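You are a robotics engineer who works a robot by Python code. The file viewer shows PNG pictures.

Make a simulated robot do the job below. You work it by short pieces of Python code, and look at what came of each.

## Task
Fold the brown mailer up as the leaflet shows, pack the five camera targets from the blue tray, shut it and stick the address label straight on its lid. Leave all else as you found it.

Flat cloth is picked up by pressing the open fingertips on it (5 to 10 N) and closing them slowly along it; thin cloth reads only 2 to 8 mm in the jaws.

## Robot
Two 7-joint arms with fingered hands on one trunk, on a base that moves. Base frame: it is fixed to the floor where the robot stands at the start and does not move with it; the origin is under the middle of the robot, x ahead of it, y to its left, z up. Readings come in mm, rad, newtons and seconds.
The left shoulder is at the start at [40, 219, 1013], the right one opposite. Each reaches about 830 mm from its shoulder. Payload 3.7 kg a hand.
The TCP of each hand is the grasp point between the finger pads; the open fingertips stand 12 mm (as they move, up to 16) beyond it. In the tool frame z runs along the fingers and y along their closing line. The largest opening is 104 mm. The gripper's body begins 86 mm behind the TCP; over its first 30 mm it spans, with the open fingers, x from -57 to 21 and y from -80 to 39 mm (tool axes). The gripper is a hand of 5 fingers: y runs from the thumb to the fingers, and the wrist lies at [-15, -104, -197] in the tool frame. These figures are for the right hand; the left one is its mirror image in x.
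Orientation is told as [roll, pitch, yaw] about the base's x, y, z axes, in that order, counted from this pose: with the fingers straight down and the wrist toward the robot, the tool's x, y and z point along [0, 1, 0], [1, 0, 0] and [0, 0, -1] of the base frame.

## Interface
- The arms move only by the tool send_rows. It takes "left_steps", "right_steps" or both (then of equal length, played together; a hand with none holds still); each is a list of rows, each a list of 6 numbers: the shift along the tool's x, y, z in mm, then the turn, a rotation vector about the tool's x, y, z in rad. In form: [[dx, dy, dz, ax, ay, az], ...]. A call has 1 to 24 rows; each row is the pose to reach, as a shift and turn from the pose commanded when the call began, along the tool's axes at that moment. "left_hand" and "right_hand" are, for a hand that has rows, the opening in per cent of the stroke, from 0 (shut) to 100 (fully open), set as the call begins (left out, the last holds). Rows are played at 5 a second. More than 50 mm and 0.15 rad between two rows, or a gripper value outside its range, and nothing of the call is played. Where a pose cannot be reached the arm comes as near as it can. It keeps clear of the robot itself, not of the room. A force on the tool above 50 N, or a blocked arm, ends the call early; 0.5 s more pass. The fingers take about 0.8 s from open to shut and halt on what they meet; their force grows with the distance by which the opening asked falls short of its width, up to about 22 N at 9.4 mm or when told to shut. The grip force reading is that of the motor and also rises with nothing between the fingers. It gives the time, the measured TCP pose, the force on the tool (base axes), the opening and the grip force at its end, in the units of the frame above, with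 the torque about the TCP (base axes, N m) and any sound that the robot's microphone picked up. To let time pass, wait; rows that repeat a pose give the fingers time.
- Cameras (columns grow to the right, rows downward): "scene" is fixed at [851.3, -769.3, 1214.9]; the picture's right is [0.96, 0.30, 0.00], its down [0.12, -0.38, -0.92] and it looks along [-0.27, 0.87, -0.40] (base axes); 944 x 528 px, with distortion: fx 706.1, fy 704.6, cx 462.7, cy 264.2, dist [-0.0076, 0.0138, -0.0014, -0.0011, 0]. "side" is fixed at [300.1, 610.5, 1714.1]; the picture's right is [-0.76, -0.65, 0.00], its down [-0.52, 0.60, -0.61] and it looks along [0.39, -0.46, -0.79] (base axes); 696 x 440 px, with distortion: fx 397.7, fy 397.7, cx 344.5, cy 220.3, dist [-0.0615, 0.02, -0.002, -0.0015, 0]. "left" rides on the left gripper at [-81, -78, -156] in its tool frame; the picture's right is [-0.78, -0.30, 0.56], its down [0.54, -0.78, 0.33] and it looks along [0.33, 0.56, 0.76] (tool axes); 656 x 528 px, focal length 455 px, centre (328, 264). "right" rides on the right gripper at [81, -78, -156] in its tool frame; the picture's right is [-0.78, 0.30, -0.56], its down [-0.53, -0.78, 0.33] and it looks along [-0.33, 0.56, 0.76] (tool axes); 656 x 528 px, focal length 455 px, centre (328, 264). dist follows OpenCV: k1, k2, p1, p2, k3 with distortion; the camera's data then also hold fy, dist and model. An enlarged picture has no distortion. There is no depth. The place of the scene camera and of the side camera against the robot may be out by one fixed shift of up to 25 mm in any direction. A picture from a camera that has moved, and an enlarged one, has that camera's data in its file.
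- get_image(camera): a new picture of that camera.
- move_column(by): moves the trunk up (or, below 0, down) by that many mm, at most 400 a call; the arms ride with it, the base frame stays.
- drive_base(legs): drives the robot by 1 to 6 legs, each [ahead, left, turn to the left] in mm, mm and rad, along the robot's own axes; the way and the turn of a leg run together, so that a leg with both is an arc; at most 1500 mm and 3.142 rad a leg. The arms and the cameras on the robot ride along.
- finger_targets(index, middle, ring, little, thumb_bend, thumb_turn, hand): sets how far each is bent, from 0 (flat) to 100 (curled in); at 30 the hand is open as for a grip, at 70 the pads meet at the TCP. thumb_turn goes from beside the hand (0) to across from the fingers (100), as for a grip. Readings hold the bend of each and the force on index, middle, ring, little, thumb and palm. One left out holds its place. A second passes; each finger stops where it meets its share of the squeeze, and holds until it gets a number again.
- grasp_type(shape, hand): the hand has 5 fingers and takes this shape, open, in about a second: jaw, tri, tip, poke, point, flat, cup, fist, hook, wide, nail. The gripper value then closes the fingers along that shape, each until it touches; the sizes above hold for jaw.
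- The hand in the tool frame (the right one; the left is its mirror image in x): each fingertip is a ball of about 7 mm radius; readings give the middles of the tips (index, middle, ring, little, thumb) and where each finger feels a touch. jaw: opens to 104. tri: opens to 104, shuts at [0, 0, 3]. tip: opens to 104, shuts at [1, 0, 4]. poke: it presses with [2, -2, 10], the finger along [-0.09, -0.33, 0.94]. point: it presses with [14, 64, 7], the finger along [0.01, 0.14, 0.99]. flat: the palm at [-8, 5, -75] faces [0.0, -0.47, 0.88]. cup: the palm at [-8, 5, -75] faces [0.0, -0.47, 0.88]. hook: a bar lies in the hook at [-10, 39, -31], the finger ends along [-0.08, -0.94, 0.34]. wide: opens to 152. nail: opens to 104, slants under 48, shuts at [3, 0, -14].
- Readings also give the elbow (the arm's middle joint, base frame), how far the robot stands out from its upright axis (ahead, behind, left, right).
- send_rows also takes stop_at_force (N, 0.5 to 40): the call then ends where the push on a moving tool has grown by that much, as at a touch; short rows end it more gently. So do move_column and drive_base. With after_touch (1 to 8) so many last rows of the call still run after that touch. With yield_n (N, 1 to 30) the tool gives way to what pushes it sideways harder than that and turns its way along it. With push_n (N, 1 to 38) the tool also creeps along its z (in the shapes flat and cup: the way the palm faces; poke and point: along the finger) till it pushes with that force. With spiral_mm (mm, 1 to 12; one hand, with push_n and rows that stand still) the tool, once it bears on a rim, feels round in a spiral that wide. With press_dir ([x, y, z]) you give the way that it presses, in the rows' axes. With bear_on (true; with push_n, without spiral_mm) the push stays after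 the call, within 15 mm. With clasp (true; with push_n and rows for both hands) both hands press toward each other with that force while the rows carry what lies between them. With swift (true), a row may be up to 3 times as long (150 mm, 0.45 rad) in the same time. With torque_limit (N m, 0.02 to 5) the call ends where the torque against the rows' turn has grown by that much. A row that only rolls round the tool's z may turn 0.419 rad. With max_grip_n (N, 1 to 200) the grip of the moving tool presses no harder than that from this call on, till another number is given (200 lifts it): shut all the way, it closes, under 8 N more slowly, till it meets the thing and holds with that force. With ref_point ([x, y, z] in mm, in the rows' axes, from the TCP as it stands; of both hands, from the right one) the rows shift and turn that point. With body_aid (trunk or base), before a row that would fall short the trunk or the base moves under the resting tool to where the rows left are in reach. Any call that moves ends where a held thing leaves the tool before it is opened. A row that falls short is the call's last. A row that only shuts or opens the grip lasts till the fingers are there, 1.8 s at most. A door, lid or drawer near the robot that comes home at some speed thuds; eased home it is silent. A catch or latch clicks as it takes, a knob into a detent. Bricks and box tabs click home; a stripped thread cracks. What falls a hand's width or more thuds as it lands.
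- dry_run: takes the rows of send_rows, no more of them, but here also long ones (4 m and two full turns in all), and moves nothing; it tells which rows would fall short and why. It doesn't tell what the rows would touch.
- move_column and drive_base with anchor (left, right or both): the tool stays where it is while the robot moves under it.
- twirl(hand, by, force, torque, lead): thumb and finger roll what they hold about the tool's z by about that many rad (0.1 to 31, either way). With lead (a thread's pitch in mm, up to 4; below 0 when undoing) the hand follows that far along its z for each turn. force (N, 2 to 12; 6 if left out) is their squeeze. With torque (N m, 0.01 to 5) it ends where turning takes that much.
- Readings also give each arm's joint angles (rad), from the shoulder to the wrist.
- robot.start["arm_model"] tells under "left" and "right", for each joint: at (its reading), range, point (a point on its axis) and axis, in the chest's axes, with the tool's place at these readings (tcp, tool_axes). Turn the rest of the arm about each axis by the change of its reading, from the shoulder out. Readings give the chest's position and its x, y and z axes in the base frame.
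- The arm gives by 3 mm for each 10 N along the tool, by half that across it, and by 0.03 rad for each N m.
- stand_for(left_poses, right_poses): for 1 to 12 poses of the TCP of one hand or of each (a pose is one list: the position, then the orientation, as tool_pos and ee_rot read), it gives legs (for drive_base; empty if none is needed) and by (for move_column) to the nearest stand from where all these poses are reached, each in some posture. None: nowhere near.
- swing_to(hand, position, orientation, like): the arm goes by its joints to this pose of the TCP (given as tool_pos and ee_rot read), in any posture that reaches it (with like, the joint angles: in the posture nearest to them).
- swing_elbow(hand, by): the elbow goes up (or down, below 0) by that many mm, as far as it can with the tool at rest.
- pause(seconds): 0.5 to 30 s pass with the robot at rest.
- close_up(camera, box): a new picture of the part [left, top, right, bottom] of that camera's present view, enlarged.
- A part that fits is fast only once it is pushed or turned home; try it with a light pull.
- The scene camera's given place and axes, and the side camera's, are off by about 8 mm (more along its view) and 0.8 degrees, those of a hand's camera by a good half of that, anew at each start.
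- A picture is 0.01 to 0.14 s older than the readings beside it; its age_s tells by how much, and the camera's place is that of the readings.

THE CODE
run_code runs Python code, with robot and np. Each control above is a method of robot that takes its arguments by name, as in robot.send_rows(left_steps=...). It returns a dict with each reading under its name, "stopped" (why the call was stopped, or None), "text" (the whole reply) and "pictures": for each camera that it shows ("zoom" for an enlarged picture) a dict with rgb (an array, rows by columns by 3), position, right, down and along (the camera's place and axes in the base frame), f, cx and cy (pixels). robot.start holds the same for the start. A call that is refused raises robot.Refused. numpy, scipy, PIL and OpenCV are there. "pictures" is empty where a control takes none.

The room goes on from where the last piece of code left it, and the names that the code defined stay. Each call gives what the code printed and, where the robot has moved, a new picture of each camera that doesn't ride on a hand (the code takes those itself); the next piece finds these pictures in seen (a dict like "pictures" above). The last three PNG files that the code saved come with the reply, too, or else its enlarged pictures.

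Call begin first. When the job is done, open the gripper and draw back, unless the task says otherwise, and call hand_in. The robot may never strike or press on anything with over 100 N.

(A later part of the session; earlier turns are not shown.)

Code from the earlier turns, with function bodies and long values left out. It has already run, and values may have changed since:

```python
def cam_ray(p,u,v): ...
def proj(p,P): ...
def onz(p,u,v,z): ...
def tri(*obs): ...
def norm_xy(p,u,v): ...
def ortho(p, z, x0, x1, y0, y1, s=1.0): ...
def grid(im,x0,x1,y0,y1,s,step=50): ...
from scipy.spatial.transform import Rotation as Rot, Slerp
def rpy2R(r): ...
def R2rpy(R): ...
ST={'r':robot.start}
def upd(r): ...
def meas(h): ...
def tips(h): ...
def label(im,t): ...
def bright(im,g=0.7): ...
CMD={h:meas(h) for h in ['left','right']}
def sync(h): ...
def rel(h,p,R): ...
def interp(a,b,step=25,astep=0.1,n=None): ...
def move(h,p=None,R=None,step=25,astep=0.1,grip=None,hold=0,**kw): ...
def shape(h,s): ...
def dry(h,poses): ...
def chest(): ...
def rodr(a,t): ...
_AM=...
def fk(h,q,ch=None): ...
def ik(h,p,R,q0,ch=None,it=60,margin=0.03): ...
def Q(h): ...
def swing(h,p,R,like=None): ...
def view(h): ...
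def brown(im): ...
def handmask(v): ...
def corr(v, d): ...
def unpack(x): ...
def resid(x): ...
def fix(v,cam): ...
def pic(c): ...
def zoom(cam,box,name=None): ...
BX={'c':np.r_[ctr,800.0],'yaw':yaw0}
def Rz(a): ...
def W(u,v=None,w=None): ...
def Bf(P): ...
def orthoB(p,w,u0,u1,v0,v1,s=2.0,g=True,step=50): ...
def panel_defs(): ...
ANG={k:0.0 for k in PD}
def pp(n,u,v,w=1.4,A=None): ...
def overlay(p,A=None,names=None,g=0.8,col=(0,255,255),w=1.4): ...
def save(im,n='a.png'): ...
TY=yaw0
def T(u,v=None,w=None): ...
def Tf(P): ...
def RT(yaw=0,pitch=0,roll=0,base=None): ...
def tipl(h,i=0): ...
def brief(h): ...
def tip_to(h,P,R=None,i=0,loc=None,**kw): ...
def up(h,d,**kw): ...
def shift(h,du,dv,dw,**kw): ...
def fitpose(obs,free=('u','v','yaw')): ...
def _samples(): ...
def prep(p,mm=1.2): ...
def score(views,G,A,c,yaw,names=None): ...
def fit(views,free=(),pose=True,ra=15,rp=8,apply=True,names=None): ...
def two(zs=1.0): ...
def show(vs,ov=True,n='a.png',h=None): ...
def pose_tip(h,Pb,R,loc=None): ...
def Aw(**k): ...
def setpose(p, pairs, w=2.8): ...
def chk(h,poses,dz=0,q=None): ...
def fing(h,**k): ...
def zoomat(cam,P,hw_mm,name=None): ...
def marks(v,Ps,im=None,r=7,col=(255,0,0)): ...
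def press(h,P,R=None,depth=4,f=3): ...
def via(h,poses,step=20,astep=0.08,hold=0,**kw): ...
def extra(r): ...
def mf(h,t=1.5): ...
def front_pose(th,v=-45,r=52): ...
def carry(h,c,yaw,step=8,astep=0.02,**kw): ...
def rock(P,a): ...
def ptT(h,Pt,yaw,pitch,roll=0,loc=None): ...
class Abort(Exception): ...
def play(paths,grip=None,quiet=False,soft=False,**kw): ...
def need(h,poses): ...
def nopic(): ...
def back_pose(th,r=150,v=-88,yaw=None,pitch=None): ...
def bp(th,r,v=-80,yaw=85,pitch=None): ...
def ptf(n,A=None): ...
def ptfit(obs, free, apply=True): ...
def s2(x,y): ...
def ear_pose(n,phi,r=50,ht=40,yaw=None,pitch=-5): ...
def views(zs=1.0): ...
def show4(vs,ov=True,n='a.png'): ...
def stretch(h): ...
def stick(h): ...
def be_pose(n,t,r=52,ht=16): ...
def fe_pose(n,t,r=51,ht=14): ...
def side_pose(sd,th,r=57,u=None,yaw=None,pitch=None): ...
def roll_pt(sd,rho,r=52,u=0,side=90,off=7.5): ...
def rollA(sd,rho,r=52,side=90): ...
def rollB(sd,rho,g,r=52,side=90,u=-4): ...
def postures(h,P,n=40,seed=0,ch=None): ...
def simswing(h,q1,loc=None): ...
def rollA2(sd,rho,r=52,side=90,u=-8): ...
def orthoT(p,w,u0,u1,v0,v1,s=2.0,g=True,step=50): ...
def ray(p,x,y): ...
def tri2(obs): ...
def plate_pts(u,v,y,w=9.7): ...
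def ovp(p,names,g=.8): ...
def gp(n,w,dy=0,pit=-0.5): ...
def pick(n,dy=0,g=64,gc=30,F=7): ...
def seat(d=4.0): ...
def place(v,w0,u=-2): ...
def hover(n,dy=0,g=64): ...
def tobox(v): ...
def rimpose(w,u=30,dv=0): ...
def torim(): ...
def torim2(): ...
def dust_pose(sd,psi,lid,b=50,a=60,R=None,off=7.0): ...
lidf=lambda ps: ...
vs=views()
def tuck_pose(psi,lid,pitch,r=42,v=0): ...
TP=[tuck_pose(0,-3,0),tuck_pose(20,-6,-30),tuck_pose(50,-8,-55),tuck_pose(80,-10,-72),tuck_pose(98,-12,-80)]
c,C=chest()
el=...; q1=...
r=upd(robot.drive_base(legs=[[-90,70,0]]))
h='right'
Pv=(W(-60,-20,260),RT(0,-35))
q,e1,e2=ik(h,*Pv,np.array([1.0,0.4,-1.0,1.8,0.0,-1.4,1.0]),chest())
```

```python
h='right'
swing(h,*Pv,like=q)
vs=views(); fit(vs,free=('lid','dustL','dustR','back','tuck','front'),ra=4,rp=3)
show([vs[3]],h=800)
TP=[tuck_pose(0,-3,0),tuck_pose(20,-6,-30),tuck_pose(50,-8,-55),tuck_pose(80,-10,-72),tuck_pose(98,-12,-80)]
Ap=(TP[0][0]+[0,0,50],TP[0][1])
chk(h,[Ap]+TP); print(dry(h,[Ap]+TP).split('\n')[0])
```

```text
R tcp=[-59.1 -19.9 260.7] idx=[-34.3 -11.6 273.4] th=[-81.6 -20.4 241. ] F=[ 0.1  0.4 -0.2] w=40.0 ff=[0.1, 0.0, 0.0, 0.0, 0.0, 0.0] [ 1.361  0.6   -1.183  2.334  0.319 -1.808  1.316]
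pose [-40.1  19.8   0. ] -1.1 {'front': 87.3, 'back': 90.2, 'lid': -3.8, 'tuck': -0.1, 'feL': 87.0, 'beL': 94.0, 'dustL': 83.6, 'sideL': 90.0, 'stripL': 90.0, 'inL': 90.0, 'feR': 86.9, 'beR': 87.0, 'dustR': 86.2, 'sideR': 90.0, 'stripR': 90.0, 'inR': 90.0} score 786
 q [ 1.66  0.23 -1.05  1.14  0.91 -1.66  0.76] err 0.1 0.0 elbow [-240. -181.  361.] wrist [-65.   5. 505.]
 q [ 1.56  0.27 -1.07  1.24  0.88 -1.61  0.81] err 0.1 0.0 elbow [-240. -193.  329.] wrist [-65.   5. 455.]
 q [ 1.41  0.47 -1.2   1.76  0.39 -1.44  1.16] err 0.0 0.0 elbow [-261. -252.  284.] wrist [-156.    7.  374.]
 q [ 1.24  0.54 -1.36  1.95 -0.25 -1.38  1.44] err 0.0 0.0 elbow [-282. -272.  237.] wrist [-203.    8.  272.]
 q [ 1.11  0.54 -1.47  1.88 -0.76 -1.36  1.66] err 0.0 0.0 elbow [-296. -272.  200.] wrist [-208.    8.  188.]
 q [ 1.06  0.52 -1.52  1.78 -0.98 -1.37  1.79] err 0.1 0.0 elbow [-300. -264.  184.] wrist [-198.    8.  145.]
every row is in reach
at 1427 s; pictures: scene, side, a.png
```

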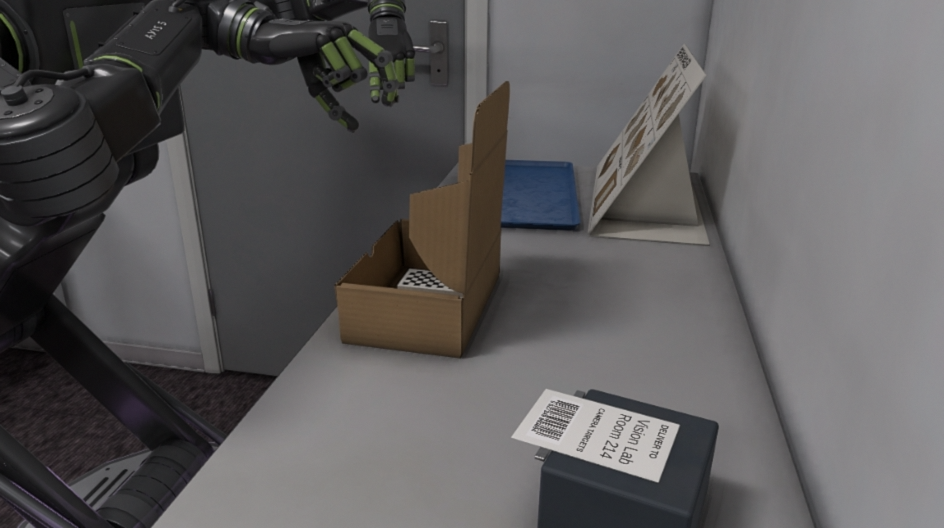

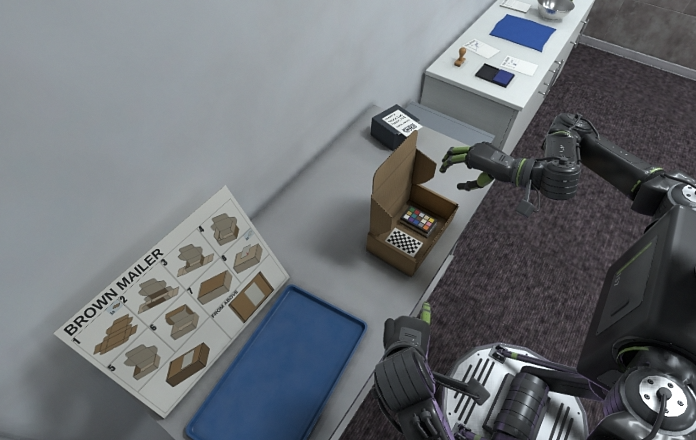

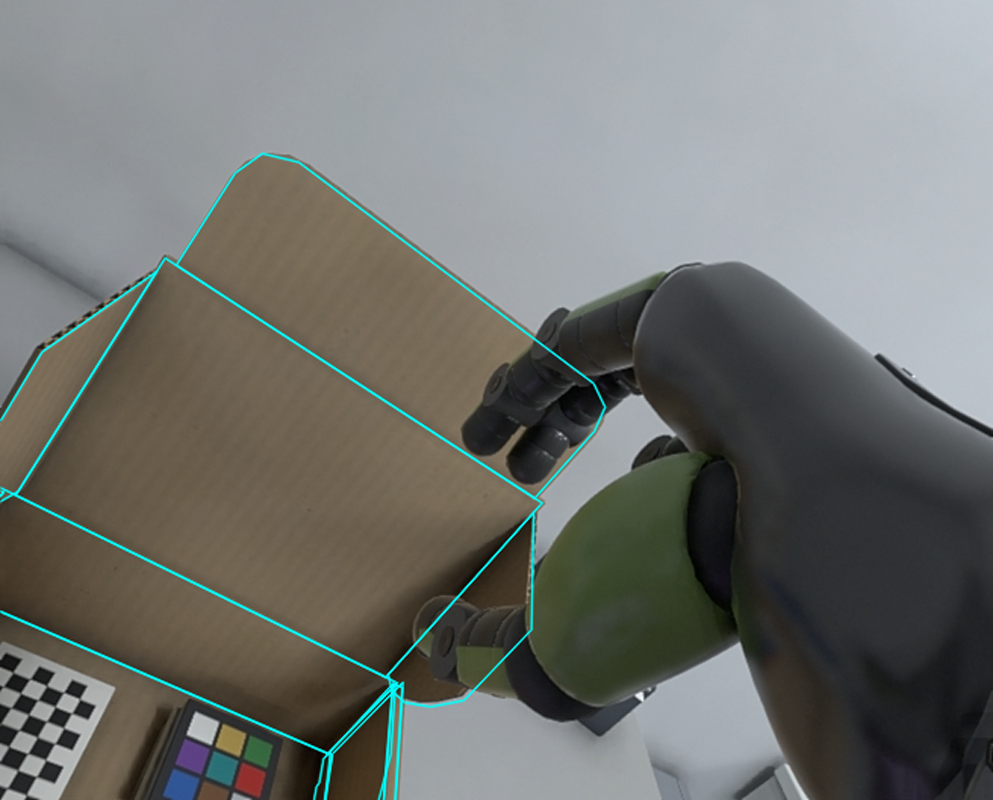

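```python
h='right'
l0=ANG['lid']
T0=tuck_pose(0,l0,0)
via(h,[(W(10,0,320),RT(0,-15)),(T0[0]+[0,0,52],T0[1])],quiet=True,grip={h:30})
move(h,*T0,step=8,stop_at_force=3,hold=1)
move(h,grip=0,hold=6,max_grip_n=200); print(ST['r'].get('right_touch'))
path=[tuck_pose(ps,np.interp(ps,[0,20],[l0,-7]),pi) for ps,pi in ((0,-5),(1,-10),(3,-15),(6,-20),(10,-24),(15,-28),(20,-32),(25,-36),(30,-40))]
play({h:path+[path[-1]]},stop_at_force=12)
ANG['tuck']=28; ANG['lid']=-6
vs=views(); fit(vs[:3],free=('lid','tuck','back'),ra=10,rp=4); show4(vs)
```

```text
R tcp=[ 83.9  -0.6 259.5] idx=[106.1   8.4 255.6] th=[ 59.9  -0.1 256.6] F=[0.  0.2 0.4] w=30.2 ff=[0.0, 0.0, 0.0, 0.0, 0.0, 0.0] err [ 1.1 -0.6  1.5]
R tcp=[ 83.5  -0.6 259.1] idx=[ 87.5   8.8 254.7] th=[ 75.7   0.1 256.6] F=[-0.9 -0.2  0. ] w=0.0 ff=[11.8, 8.3, 0.0, 0.0, 20.0, 0.1] err [ 0.6 -0.6  1.1]
[[8.7, -1.4, 3.6], [-7.5, -0.7, 1.9], None, None, [1.1, -3.7, 1.8]]
R tcp=[ 69.2   1.2 256.1] idx=[ 74.   11.4 254.9] th=[ 64.8   1.9 249.2] F=[-1.3 -0.1  3.3] w=0.0 ff=[13.2, 9.9, 0.0, 0.1, 23.2, 0.1] err [0.1 1.2 2.9]
pose [-28.7  17.8   0. ] 2.8 {'front': 87.3, 'back': 90.2, 'lid': -1.3, 'tuck': 24.2, 'feL': 87.0, 'beL': 94.0, 'dustL': 83.6, 'sideL': 90.0, 'stripL': 90.0, 'inL': 90.0, 'feR': 86.9, 'beR': 87.0, 'dustR': 86.2, 'sideR': 90.0, 'stripR': 90.0, 'inR': 90.0} score 442
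at 1438 s; pictures: scene, side, a.png
```

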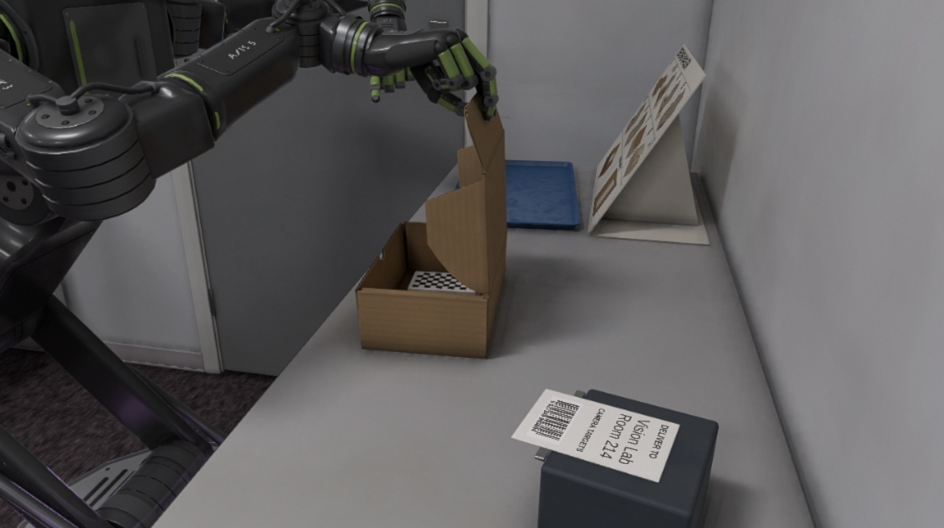

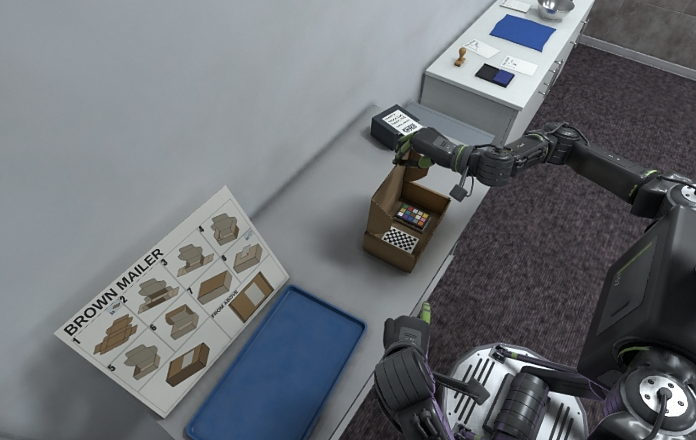

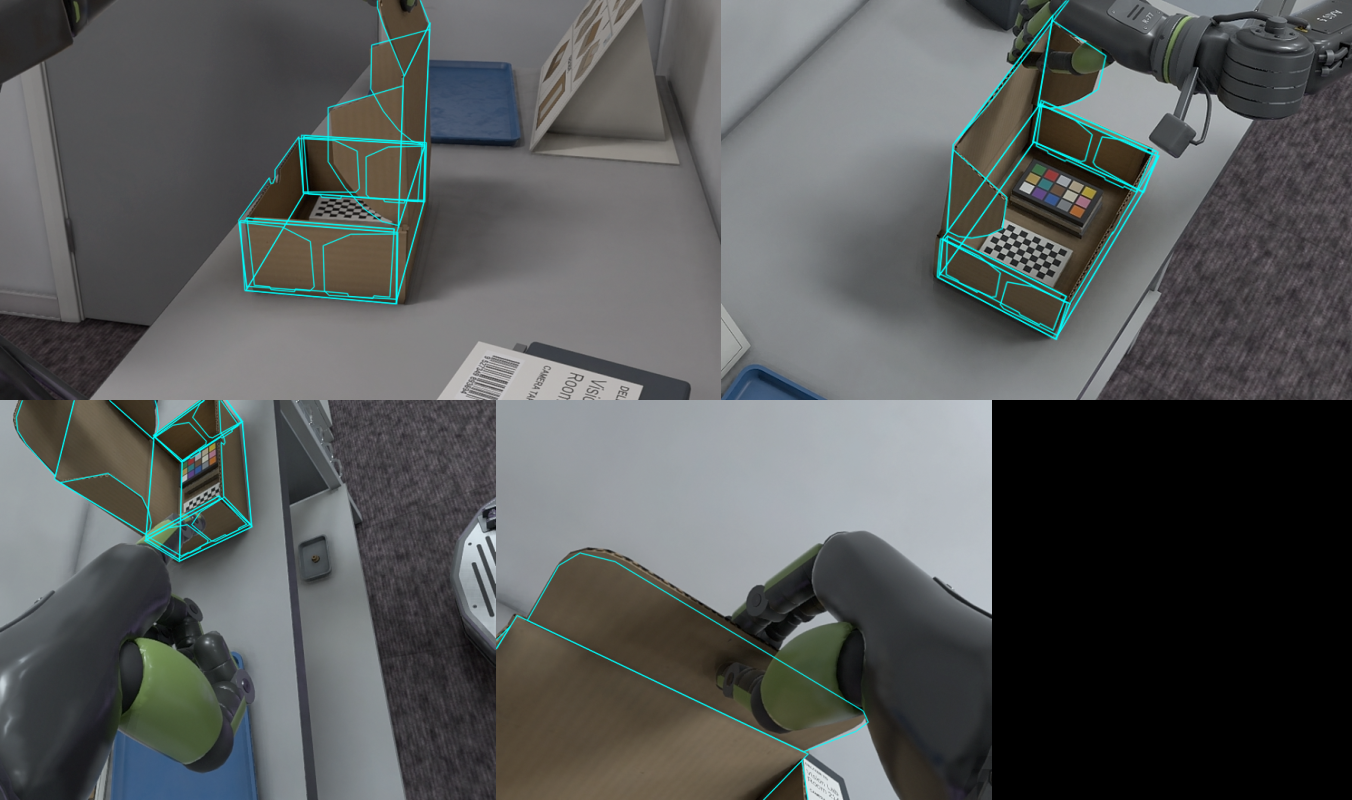

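```python
ANG['back']=85
fit(vs[:3],free=('lid','tuck','back'),ra=8,rp=8); fit(vs,free=('lid','tuck','back'),ra=5,rp=4); show4(vs)
h='right'; print(brief(h))
def inpanel(n,P):
    R,t=ptf(n); return R.T@(Bf(P)-t)
pc=meas(h)[0]+meas(h)[1]@[0,0,3.0]; print(inpanel('tuck',pc).round(1), [inpanel('tuck',t).round(1) for t in tips(h)[[0,1,4]]])
print(np.degrees(R2rpy(Rz(-BX['yaw'])@meas(h)[1])))
```

```text
pose [-23.4  17.9   0. ] 3.6 {'front': 87.3, 'back': 86.6, 'lid': 7.5, 'tuck': 15.9, 'feL': 87.0, 'beL': 94.0, 'dustL': 83.6, 'sideL': 90.0, 'stripL': 90.0, 'inL': 90.0, 'feR': 86.9, 'beR': 87.0, 'dustR': 86.2, 'sideR': 90.0, 'stripR': 90.0, 'inR': 90.0} score 669
pose [-23.   17.9   0. ] 3.6 {'front': 87.3, 'back': 86.7, 'lid': 7.6, 'tuck': 13.3, 'feL': 87.0, 'beL': 94.0, 'dustL': 83.6, 'sideL': 90.0, 'stripL': 90.0, 'inL': 90.0, 'feR': 86.9, 'beR': 87.0, 'dustR': 86.2, 'sideR': 90.0, 'stripR': 90.0, 'inR': 90.0} score 706
R tcp=[ 52.1  -1.6 256.1] idx=[ 57.7   8.2 254.9] th=[ 47.8  -0.5 249.2] F=[-1.3  0.   3.3] w=0.0 ff=[13.2, 9.9, 0.0, 0.1, 23.2, 0.1]
[325.8  -1.7  -0.6] [array([325.7,   8.2,  -4.5]), array([327.1, -10. ,  -4.9]), array([323.3,  -0.5,   6.7])]
[  0.115 -39.649  -4.937]
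at 1438 s; pictures: a.png
```

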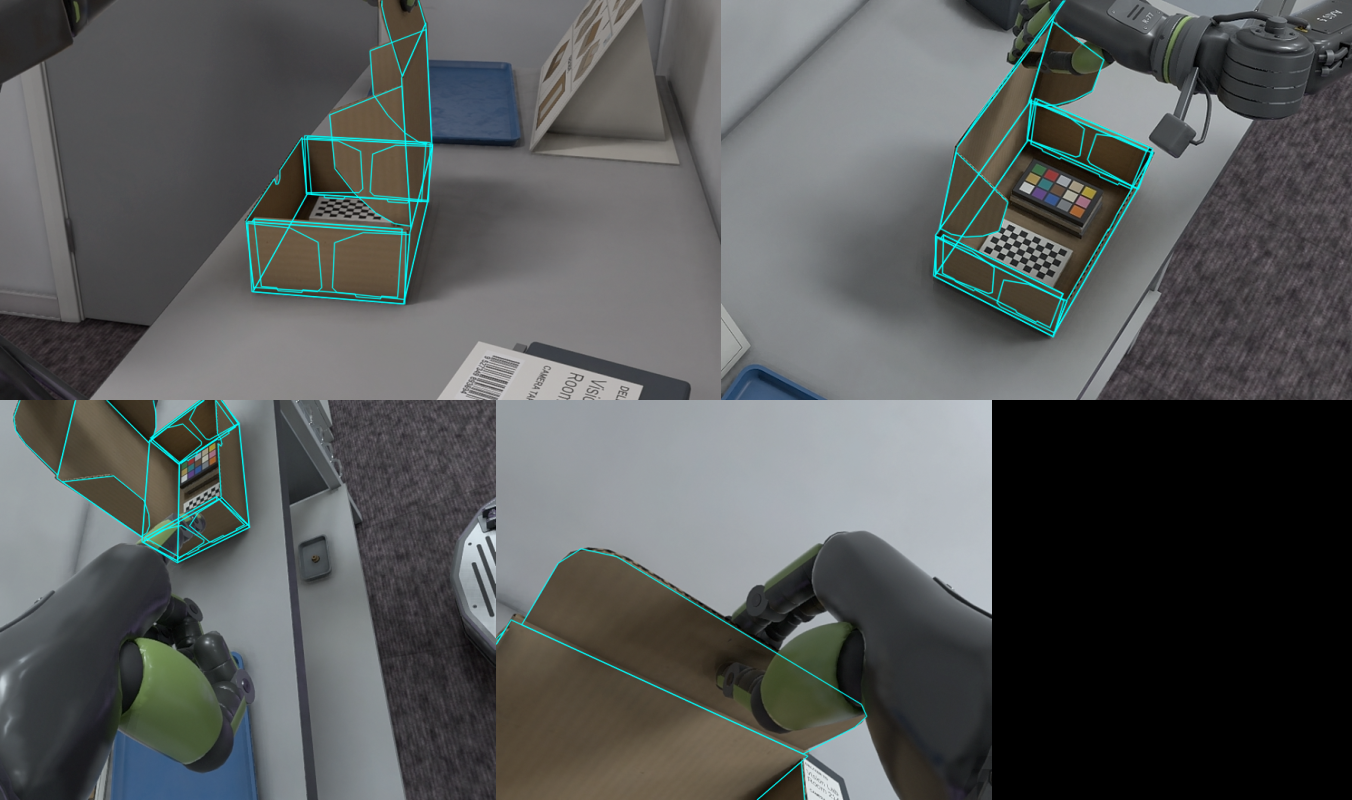

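```python
h='right'
def tuck_pose(psi,lid,pitch,r=42.5,v=-1.7,yaw=-4.5):
    h='right'; R=RT(yaw,pitch)
    R=Rz(BX['yaw'])@Rot.from_euler('y',np.radians(pitch+40)).as_matrix()@Rz(-BX['yaw'])@RT(yaw,-40)
    return pose_tip(h,pp('tuck',283+r,v,-0.3,Aw(tuck=psi,lid=lid)),R,loc=(0,0,3.0))
path=[tuck_pose(ps,li,pi) for ps,li,pi in ((30,4,-41),(35,3,-43),(40,2,-46),(45,1,-49),(50,0,-52),(55,-1,-55),(60,-2,-58))]
print(Bf(path[0][0]).round(1))
play({h:path+[path[-1]]},stop_at_force=12)
ANG['tuck']=52; ANG['lid']=0
vs=views(); fit(vs,free=('lid','tuck','back'),ra=10,rp=8); show4(vs); print(brief(h))
pc=meas(h)[0]+meas(h)[1]@[0,0,3.0]; print(inpanel('tuck',pc).round(1))
```

```text
[ 51.7  -1.5 252.4]
R tcp=[ 50.6  -2.  246.2] idx=[ 57.3   7.4 247.2] th=[ 48.3  -0.4 239.3] F=[-1.5 -2.6  8.6] w=0.0 ff=[13.7, 11.9, 0.0, 0.0, 21.5, 0.1] err [-1.6 -0.5  6.5]
pose [-23.   17.8   0. ] 3.6 {'front': 87.3, 'back': 86.7, 'lid': 2.0, 'tuck': 40.2, 'feL': 87.0, 'beL': 94.0, 'dustL': 83.6, 'sideL': 90.0, 'stripL': 90.0, 'inL': 90.0, 'feR': 86.9, 'beR': 87.0, 'dustR': 86.2, 'sideR': 90.0, 'stripR': 90.0, 'inR': 90.0} score 713
R tcp=[ 50.6  -1.8 246.2] idx=[ 57.3   7.6 247.2] th=[ 48.3  -0.2 239.3] F=[-1.5 -2.6  8.6] w=0.0 ff=[13.7, 11.9, 0.0, 0.0, 21.5, 0.1]
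[323.9  -2.    1.2]
at 1440 s; pictures: scene, side, a.png
```

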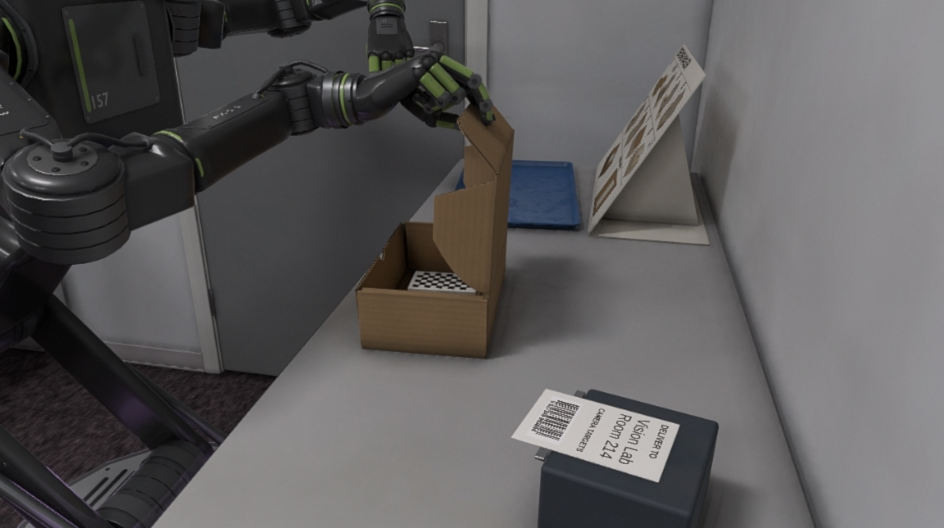

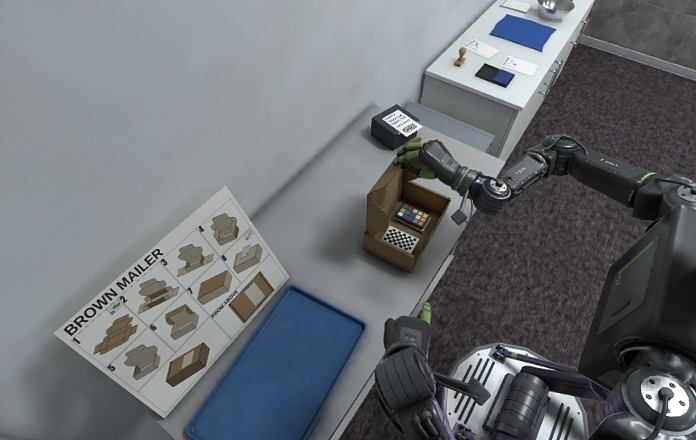

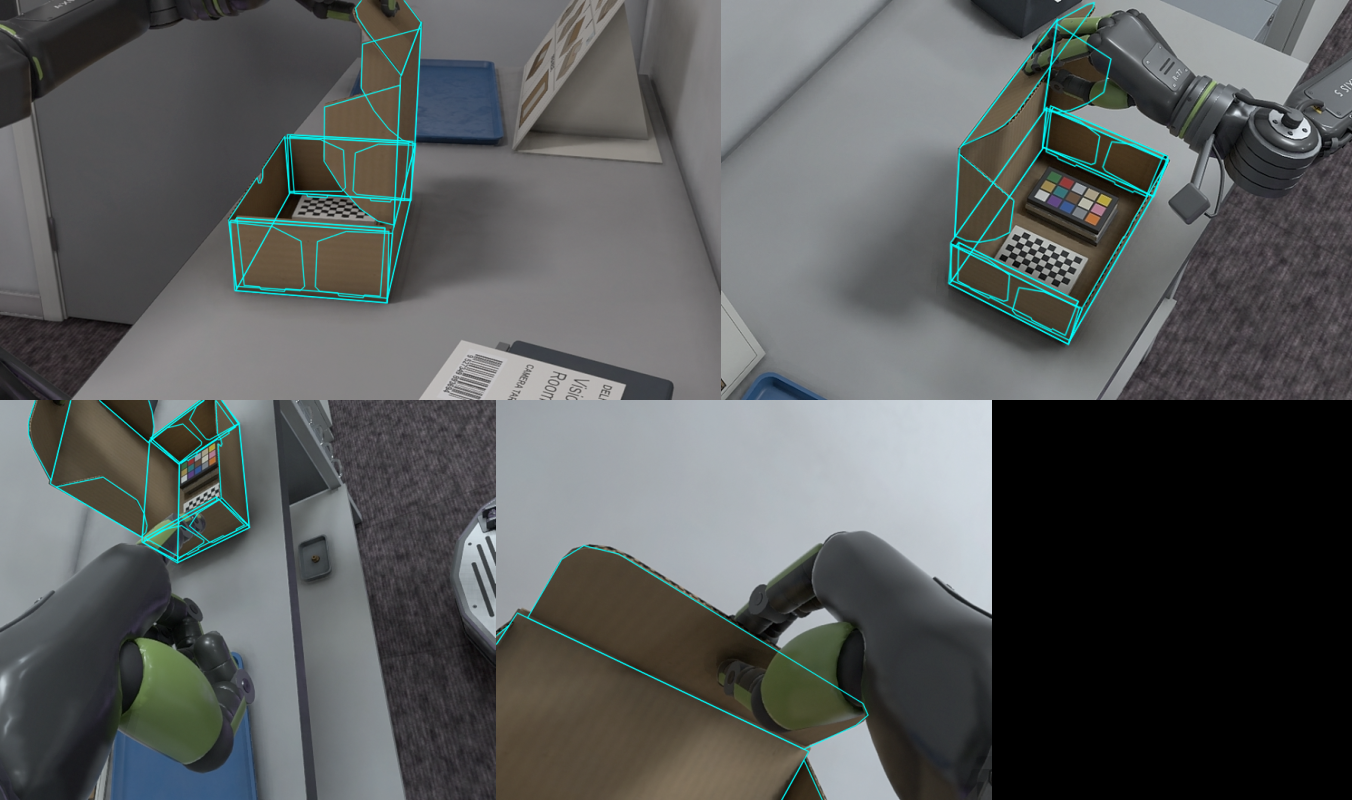

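```python
h='right'
path=[tuck_pose(ps,li,pi,r=41.5) for ps,li,pi in ((65,-2,-61),(70,-3,-64),(75,-3,-67),(80,-4,-70),(85,-4,-73),(90,-5,-76))]
play({h:path+[path[-1]]},stop_at_force=12)
ANG['tuck']=80; ANG['lid']=-4
vs=views(); fit(vs,free=('lid','tuck','back'),ra=10,rp=6); show4(vs); print(brief(h))
pc=meas(h)[0]+meas(h)[1]@[0,0,3.0]; print(inpanel('tuck',pc).round(1))
```

```text
R tcp=[ 49.2   0.7 226.2] idx=[ 54.3   9.1 229.5] th=[ 49.6   1.  219. ] F=[-1.5  0.6  7.6] w=0.0 ff=[13.7, 11.6, 0.0, 0.0, 18.8, 0.0] err [-2.8  2.3  6.5]
pose [-23.   18.1   0. ] 3.6 {'front': 87.3, 'back': 86.7, 'lid': -3.3, 'tuck': 80.6, 'feL': 87.0, 'beL': 94.0, 'dustL': 83.6, 'sideL': 90.0, 'stripL': 90.0, 'inL': 90.0, 'feR': 86.9, 'beR': 87.0, 'dustR': 86.2, 'sideR': 90.0, 'stripR': 90.0, 'inR': 90.0} score 713
R tcp=[ 49.2   0.3 226.2] idx=[ 54.3   8.7 229.5] th=[ 49.6   0.6 219. ] F=[-1.5  0.6  7.6] w=0.0 ff=[13.7, 11.6, 0.0, 0.0, 18.8, 0.0]
[324.7   0.2  -0.8]
at 1442 s; pictures: scene, side, a.png
```

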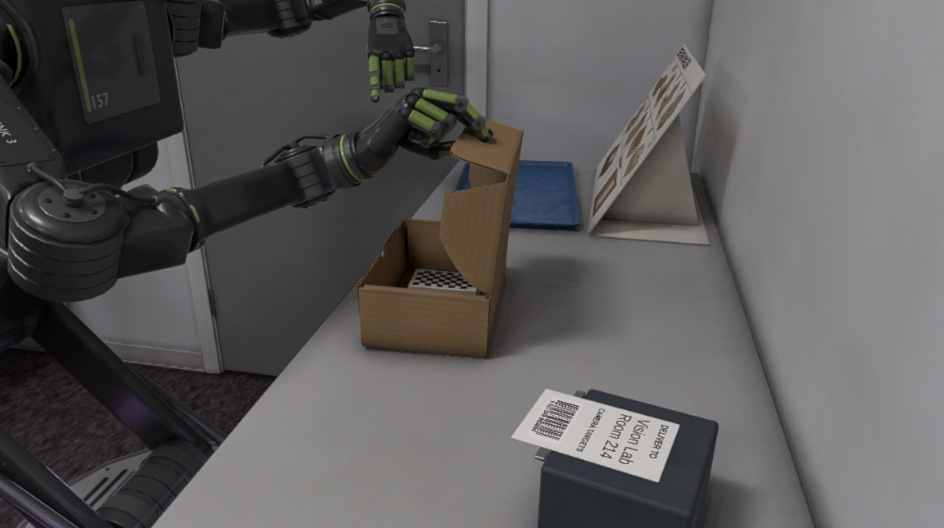

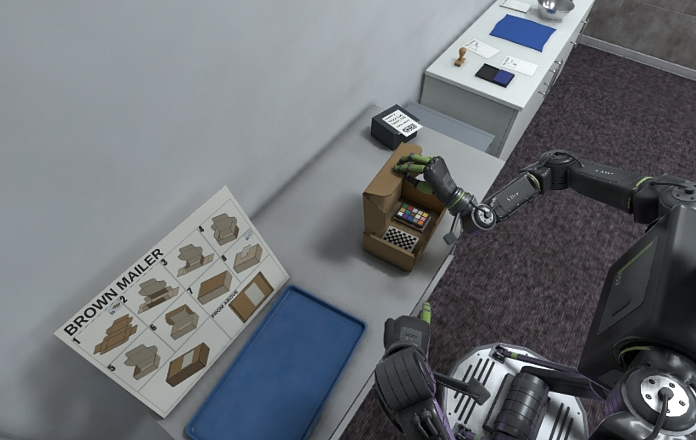

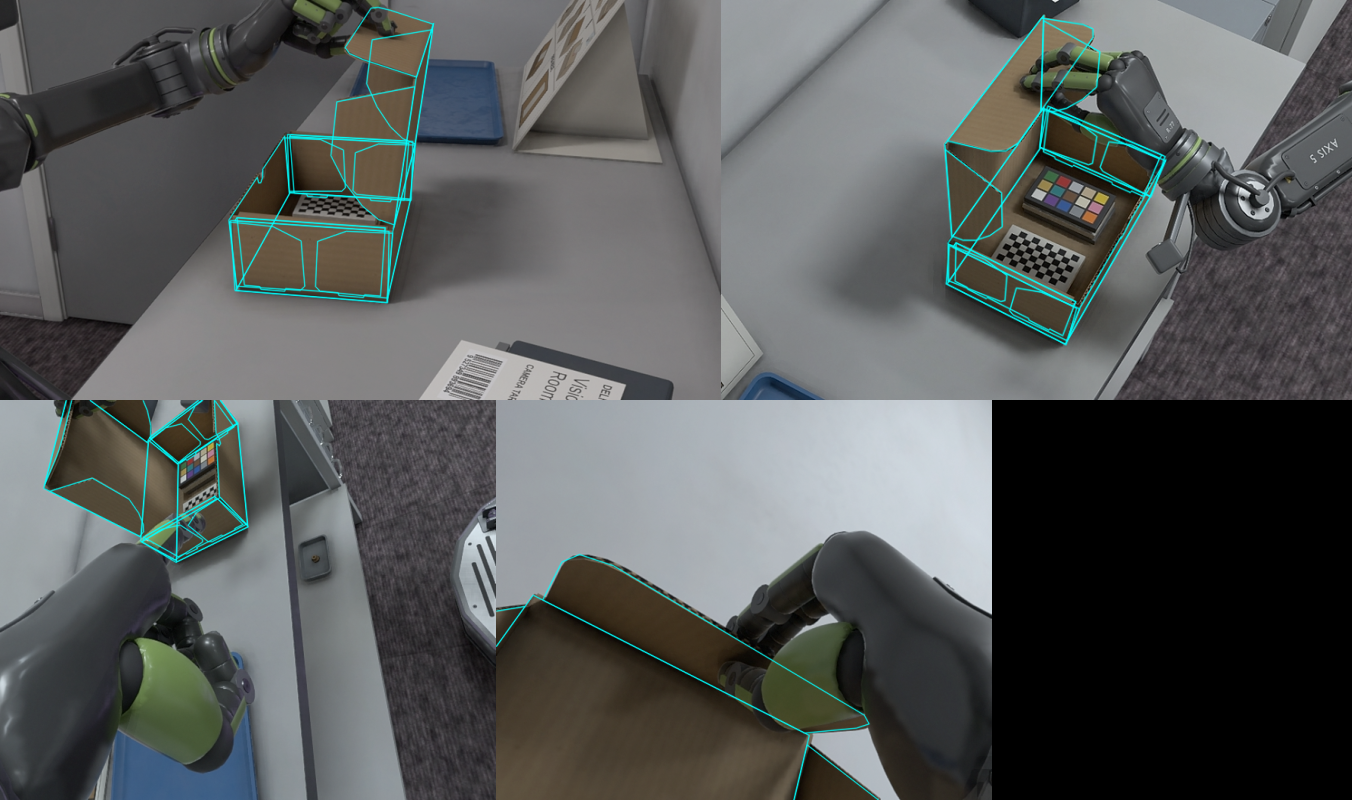

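```python
h='right'
path=[tuck_pose(ps,li,pi,r=41.5) for ps,li,pi in ((94,-5,-79),(98,-6,-81),(102,-6,-83),(106,-7,-85))]
play({h:path+[path[-1]]},stop_at_force=12)
ANG['tuck']=97; ANG['lid']=-5
vs=views(); fit(vs,free=('lid','tuck','back'),ra=8,rp=4); print(brief(h))
path=[tuck_pose(ps,li,pi,r=41.5) for ps,li,pi in ((98,-5,-81),(91,-3,-78),(84,-1,-74),(77,1,-70),(70,2,-66),(66,2,-63))]
play({h:path+[path[-1]]})
move(h,grip=25,hold=4)
ANG['tuck']=66; ANG['lid']=1
vs=views(); fit(vs,free=('lid','tuck','back'),ra=8,rp=6); show4(vs); print(brief(h))
```

```text
R tcp=[ 54.   -0.6 214.1] idx=[ 58.5  11.5 218.2] th=[ 55.3   0.9 206.1] F=[-0.6 -2.2  6.5] w=0.0 ff=[16.9, 8.7, 0.0, 0.0, 19.5, 0.1] err [-2.1  1.   5.7]
pose [-20.9  17.3   0. ] 3.8 {'front': 87.3, 'back': 86.7, 'lid': -5.0, 'tuck': 97.7, 'feL': 87.0, 'beL': 94.0, 'dustL': 83.6, 'sideL': 90.0, 'stripL': 90.0, 'inL': 90.0, 'feR': 86.9, 'beR': 87.0, 'dustR': 86.2, 'sideR': 90.0, 'stripR': 90.0, 'inR': 90.0} score 655
R tcp=[ 51.9   0.2 214.1] idx=[ 56.5  12.2 218.2] th=[ 53.2   1.7 206.1] F=[-0.6 -2.2  6.5] w=0.0 ff=[16.9, 8.7, 0.0, 0.0, 19.5, 0.1]
R tcp=[ 38.5  -1.1 235.5] idx=[ 44.3   8.5 237. ] th=[ 36.1  -0.7 227.4] F=[-0.5 -0.   1.3] w=0.0 ff=[12.2, 7.1, 0.0, 0.0, 18.0, 0.0] err [-0.7  0.4  2.1]
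R tcp=[ 38.8  -1.4 235.3] idx=[ 52.3   6.5 251.6] th=[ 32.1   1.2 214.7] F=[1.1 1.2 0.3] w=27.4 ff=[0.0, 0.0, 0.0, 0.0, 0.0, 0.1] err [-0.5  0.2  1.9]
pose [-22.1  17.2   0. ] 3.2 {'front': 87.3, 'back': 86.7, 'lid': 1.8, 'tuck': 60.6, 'feL': 87.0, 'beL': 94.0, 'dustL': 83.6, 'sideL': 90.0, 'stripL': 90.0, 'inL': 90.0, 'feR': 86.9, 'beR': 87.0, 'dustR': 86.2, 'sideR': 90.0, 'stripR': 90.0, 'inR': 90.0} score 749
R tcp=[ 40.   -0.9 235.3] idx=[ 53.4   7.  251.6] th=[ 33.2   1.5 214.7] F=[1.1 1.2 0.3] w=27.4 ff=[0.0, 0.0, 0.0, 0.0, 0.0, 0.1]
at 1447 s; pictures: scene, side, a.png
```

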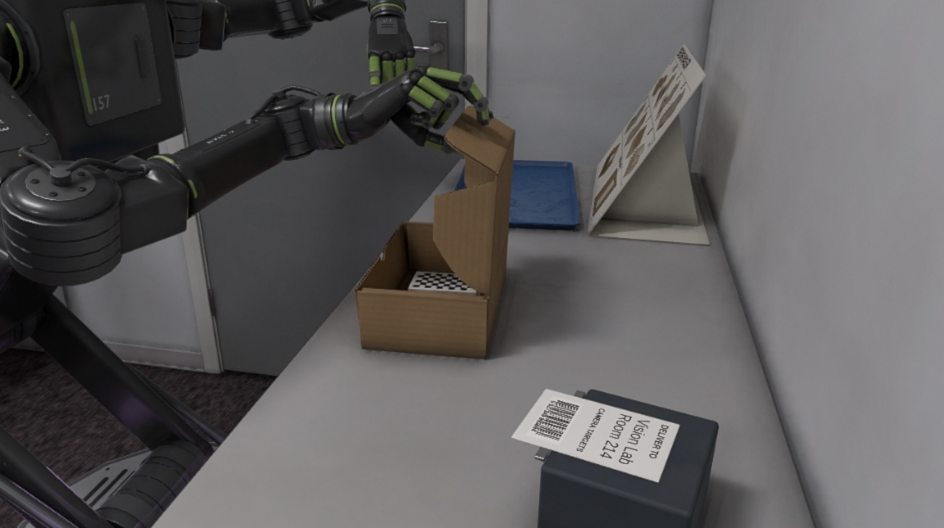

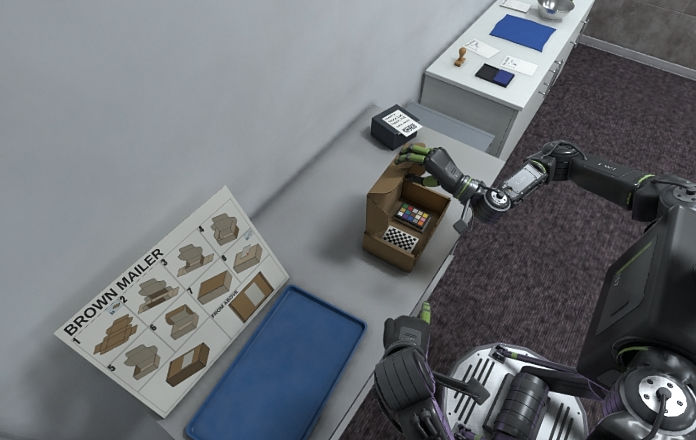

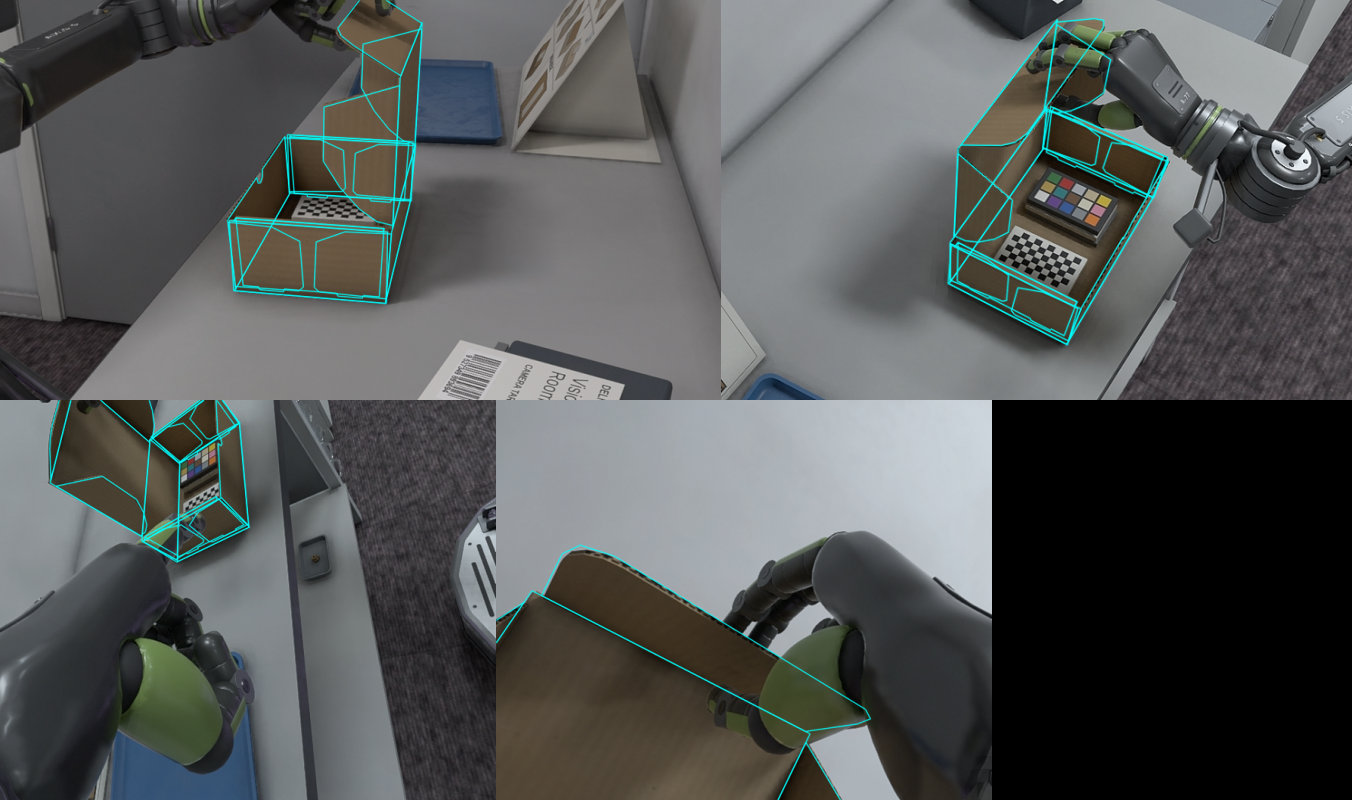

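```python
h='right'
move(h,CMD[h][0]-55*CMD[h][1][:,2],step=8,quiet=True)
def lidpt(a,n,lid,back=None,v=0):
    A=Aw(lid=lid) if back is None else Aw(lid=lid,back=back)
    return pp('lid',143.5+a,v,1.4-n,A)
def tuckpt(r,n,lid,psi,back=None,v=0):
    A=Aw(lid=lid,tuck=psi) if back is None else Aw(lid=lid,tuck=psi,back=back)
    return pp('tuck',283+r,v,1.4-n,A)
def two_pose(al,psi,a=117,r=46,back=90,nt=8.2):
    # al: absolute lid angle from vertical
    lid=al+90-back
    F=lidpt(a,8.2,lid,back); Th=tuckpt(r,nt,lid,psi,back); d=F-Th; L=np.linalg.norm(d)
    pit=-np.degrees(np.arctan2(d[2],d[0])); R=RT(0,pit-0.9); g=(L-14.1)/1.04
    return (W((F+Th)/2)-R@[0,-0.5,3.4],R),g,pit
BP=[two_pose(*x) for x in ((0,52),(30,52),(57,55),(58,80),(60,103),(66,99))]
for P,g,pit in BP: print(Bf(P[0]).round(0),round(g),round(pit))
PA=(W(88,0,48),RT(-86,0)); Pend=(W(-45,0,88),RT(0,0))
c,C=chest(); print(Tf(c))
def evalstand(u,v,hd,z):
    ch=(T(u,v,z),Rz(TY+np.radians(hd))); res=[]
    q=np.array([1.4,0.3,-0.9,1.3,0.7,-1.6,0.6]); lo,hi=_AM['right']['rng'].T; ms=[]
    for P in [b[0] for b in BP]+[Pend]:
        q,e1,e2=ik('right',*P,q,ch); ms.append(round(min((q-lo).min(),(hi-q).min())-e1/10,2))
    q=np.array([1.1,0.4,-0.9,1.2,1.4,-1.4,-0.8]); lo,hi=_AM['left']['rng'].T
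    q,e1,e2=ik('left',*PA,q,ch)
    print(u,v,hd,z,ms,'left',q.round(2),round(e1))
for s in ((-520,19,0,325),(-530,-50,0,325),(-540,0,-12,325),(-550,30,-20,340),(-550,60,-20,380),(-530,-40,-8,380)): evalstand(*s)
```

```text
[ 63.  -0. 221.] 53 55
[ -9.  -0. 197.] 53 25
[-56.  -0. 145.] 53 -4
[-54.   0. 134.] 49 -21
[-50.  -0. 123.] 43 -40
[-56.  -0. 111.] 44 -43
[-588.216   92.771  321.9  ]
-520 19 0 325 [np.float64(-3.07), np.float64(-7.9), np.float64(-18.33), np.float64(-23.01), np.float64(-29.45), np.float64(-24.01), np.float64(-16.66)] left [ 1.16  0.15 -0.92  0.9   1.39 -1.32 -0.91] 0
-530 -50 0 325 [np.float64(-6.44), np.float64(-7.15), np.float64(-17.48), np.float64(-22.13), np.float64(-29.03), np.float64(-23.45), np.float64(-15.81)] left [ 1.16  0.26 -0.89  0.9   1.45 -1.37 -1.02] 0
-540 0 -12 325 [np.float64(-10.99), np.float64(0.17), np.float64(0.27), np.float64(0.35), np.float64(0.39), np.float64(0.39), np.float64(0.4)] left [ 1.06  0.48 -0.83  1.13  1.42 -1.33 -0.83] 0
-550 30 -20 340 [np.float64(-15.06), np.float64(0.02), np.float64(0.38), np.float64(0.47), np.float64(0.52), np.float64(0.53), np.float64(0.37)] left [ 0.99  0.61 -0.8   1.21  1.41 -1.27 -0.76] 0
-550 60 -20 380 [np.float64(-13.59), np.float64(0.12), np.float64(0.47), np.float64(0.57), np.float64(0.6), np.float64(0.62), np.float64(0.45)] left [ 0.96  0.52 -0.83  1.11  1.37 -1.19 -0.8 ] 0
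-530 -40 -8 380 [np.float64(-9.88), np.float64(0.19), np.float64(0.28), np.float64(0.34), np.float64(0.34), np.float64(0.33), np.float64(0.43)] left [ 1.    0.45 -0.85  1.05  1.43 -1.27 -0.98] 0
at 1449 s; pictures: scene, side
```

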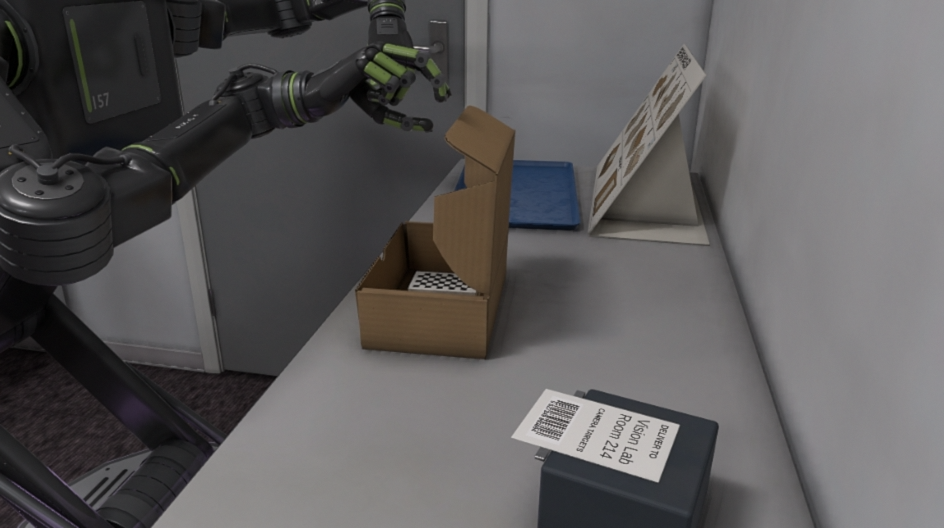

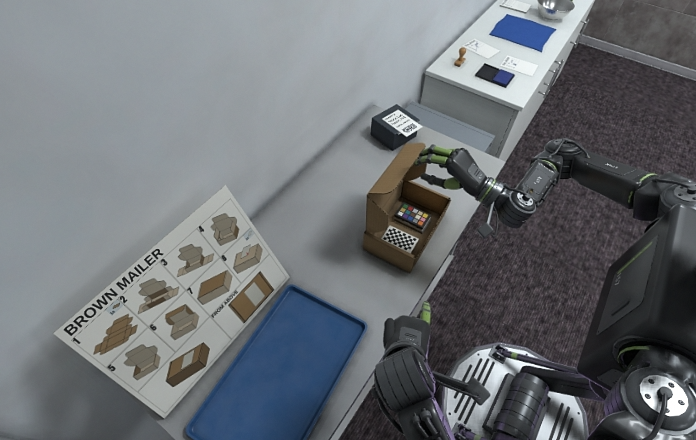

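```python
move('right',W(-90,-30,330),RT(0,-15),quiet=True); shape('right','jaw')
shape('left','jaw'); up('left',30,quiet=True)
print(Bf(meas('left')[0]),Bf(meas('right')[0]))
r=upd(robot.drive_base(legs=[[43,-73,0],[0,0,-0.245]])); print(extra(r)); sync('left'); sync('right')
print(Tf(chest()[0]),Bf(meas('left')[0]),Bf(meas('right')[0]))
def push_pose(al,pitch,g,a=117,back=90,n=8.2,yaw=0,v=0):
    R=RT(yaw,pitch); return pose_tip('right',lidpt(a,n,al+90-back,back,v),R,loc=(-3,g*0.52+7,3.7))
PP=[push_pose(al,np.interp(al,[0,57],[14,-6]),100) for al in (-6,0,15,30,45,57)]
Ap=(PP[0][0]+[0,0,75],PP[0][1])
chk('right',[Ap]+PP+[b[0] for b in BP[2:]]); print(dry('right',[Ap]+PP+[b[0] for b in BP[2:]]).split('\n')[0])
chk('left',[(W(100,60,180),RT(-86,0)),PA])
vs=views(); fit(vs,free=('lid','tuck','back','dustL','dustR'),ra=4,rp=3); show4(vs)
```

```text
[-172.949  382.596  220.9  ] [-89.645 -31.969 331.1  ]

[-545.482   15.069  324.5  ] [-79.314 199.619 220.4  ] [-100.052 -222.653  332.5  ]
 q [ 1.75 -0.31 -1.08  0.68  1.09 -1.65  0.63] err 0.1 0.0 elbow [-253. -165.  388.] wrist [-40.   4. 498.]
 q [ 1.58 -0.25 -1.16  0.86  1.03 -1.59  0.72] err 0.0 0.0 elbow [-245. -187.  337.] wrist [-40.   4. 423.]
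 q [ 1.57 -0.21 -1.15  0.96  1.03 -1.62  0.77] err 0.0 0.0 elbow [-244. -198.  333.] wrist [-52.   4. 425.]
 q [ 1.51 -0.09 -1.18  1.3   0.97 -1.66  0.95] err 0.1 0.001 elbow [-246. -236.  313.] wrist [-103.    1.  412.]
 q [ 1.45 -0.01 -1.23  1.56  0.89 -1.67  1.1 ] err 0.1 0.0 elbow [-250. -262.  294.] wrist [-152.   -2.  389.]
 q [ 1.39  0.05 -1.29  1.77  0.78 -1.68  1.23] err 0.1 0.0 elbow [-257. -280.  275.] wrist [-196.   -5.  358.]
 q [ 1.35  0.09 -1.36  1.89  0.66 -1.67  1.32] err 0.0 0.0 elbow [-263. -290.  259.] wrist [-227.   -6.  327.]
 q [ 1.36  0.07 -1.34  1.78  0.7  -1.62  1.25] err 0.0 0.0 elbow [-260. -286.  265.] wrist [-197.   -8.  334.]
 q [ 1.31  0.13 -1.5   1.96  0.31 -1.58  1.43] err 0.1 0.0 elbow [-270. -301.  245.] wrist [-247.  -10.  276.]
 q [ 1.24  0.15 -1.71  2.   -0.16 -1.57  1.6 ] err 0.1 0.0 elbow [-279. -305.  220.] wrist [-279.  -12.  204.]
 q [ 1.21  0.15 -1.77  2.   -0.27 -1.59  1.64] err 0.0 0.0 elbow [-283. -305.  209.] wrist [-289.  -13.  181.]
every row is in reach
 q [ 1.44  0.7  -1.13  1.15  1.78 -1.39 -0.78] err 0.1 0.0 elbow [-162.  341.  300.] wrist [ 76. 188. 377.]
 q [ 1.23  0.58 -1.2   1.13  1.69 -1.13 -0.8 ] err 0.0 0.0 elbow [-162.  310.  240.] wrist [ 67. 128. 245.]
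pose [-21.9  15.4   0. ] 3.2 {'front': 87.3, 'back': 86.7, 'lid': 1.8, 'tuck': 61.2, 'feL': 87.0, 'beL': 94.0, 'dustL': 83.3, 'sideL': 90.0, 'stripL': 90.0, 'inL': 90.0, 'feR': 86.9, 'beR': 87.0, 'dustR': 87.1, 'sideR': 90.0, 'stripR': 90.0, 'inR': 90.0} score 743
at 1458 s; pictures: scene, side, a.png
```

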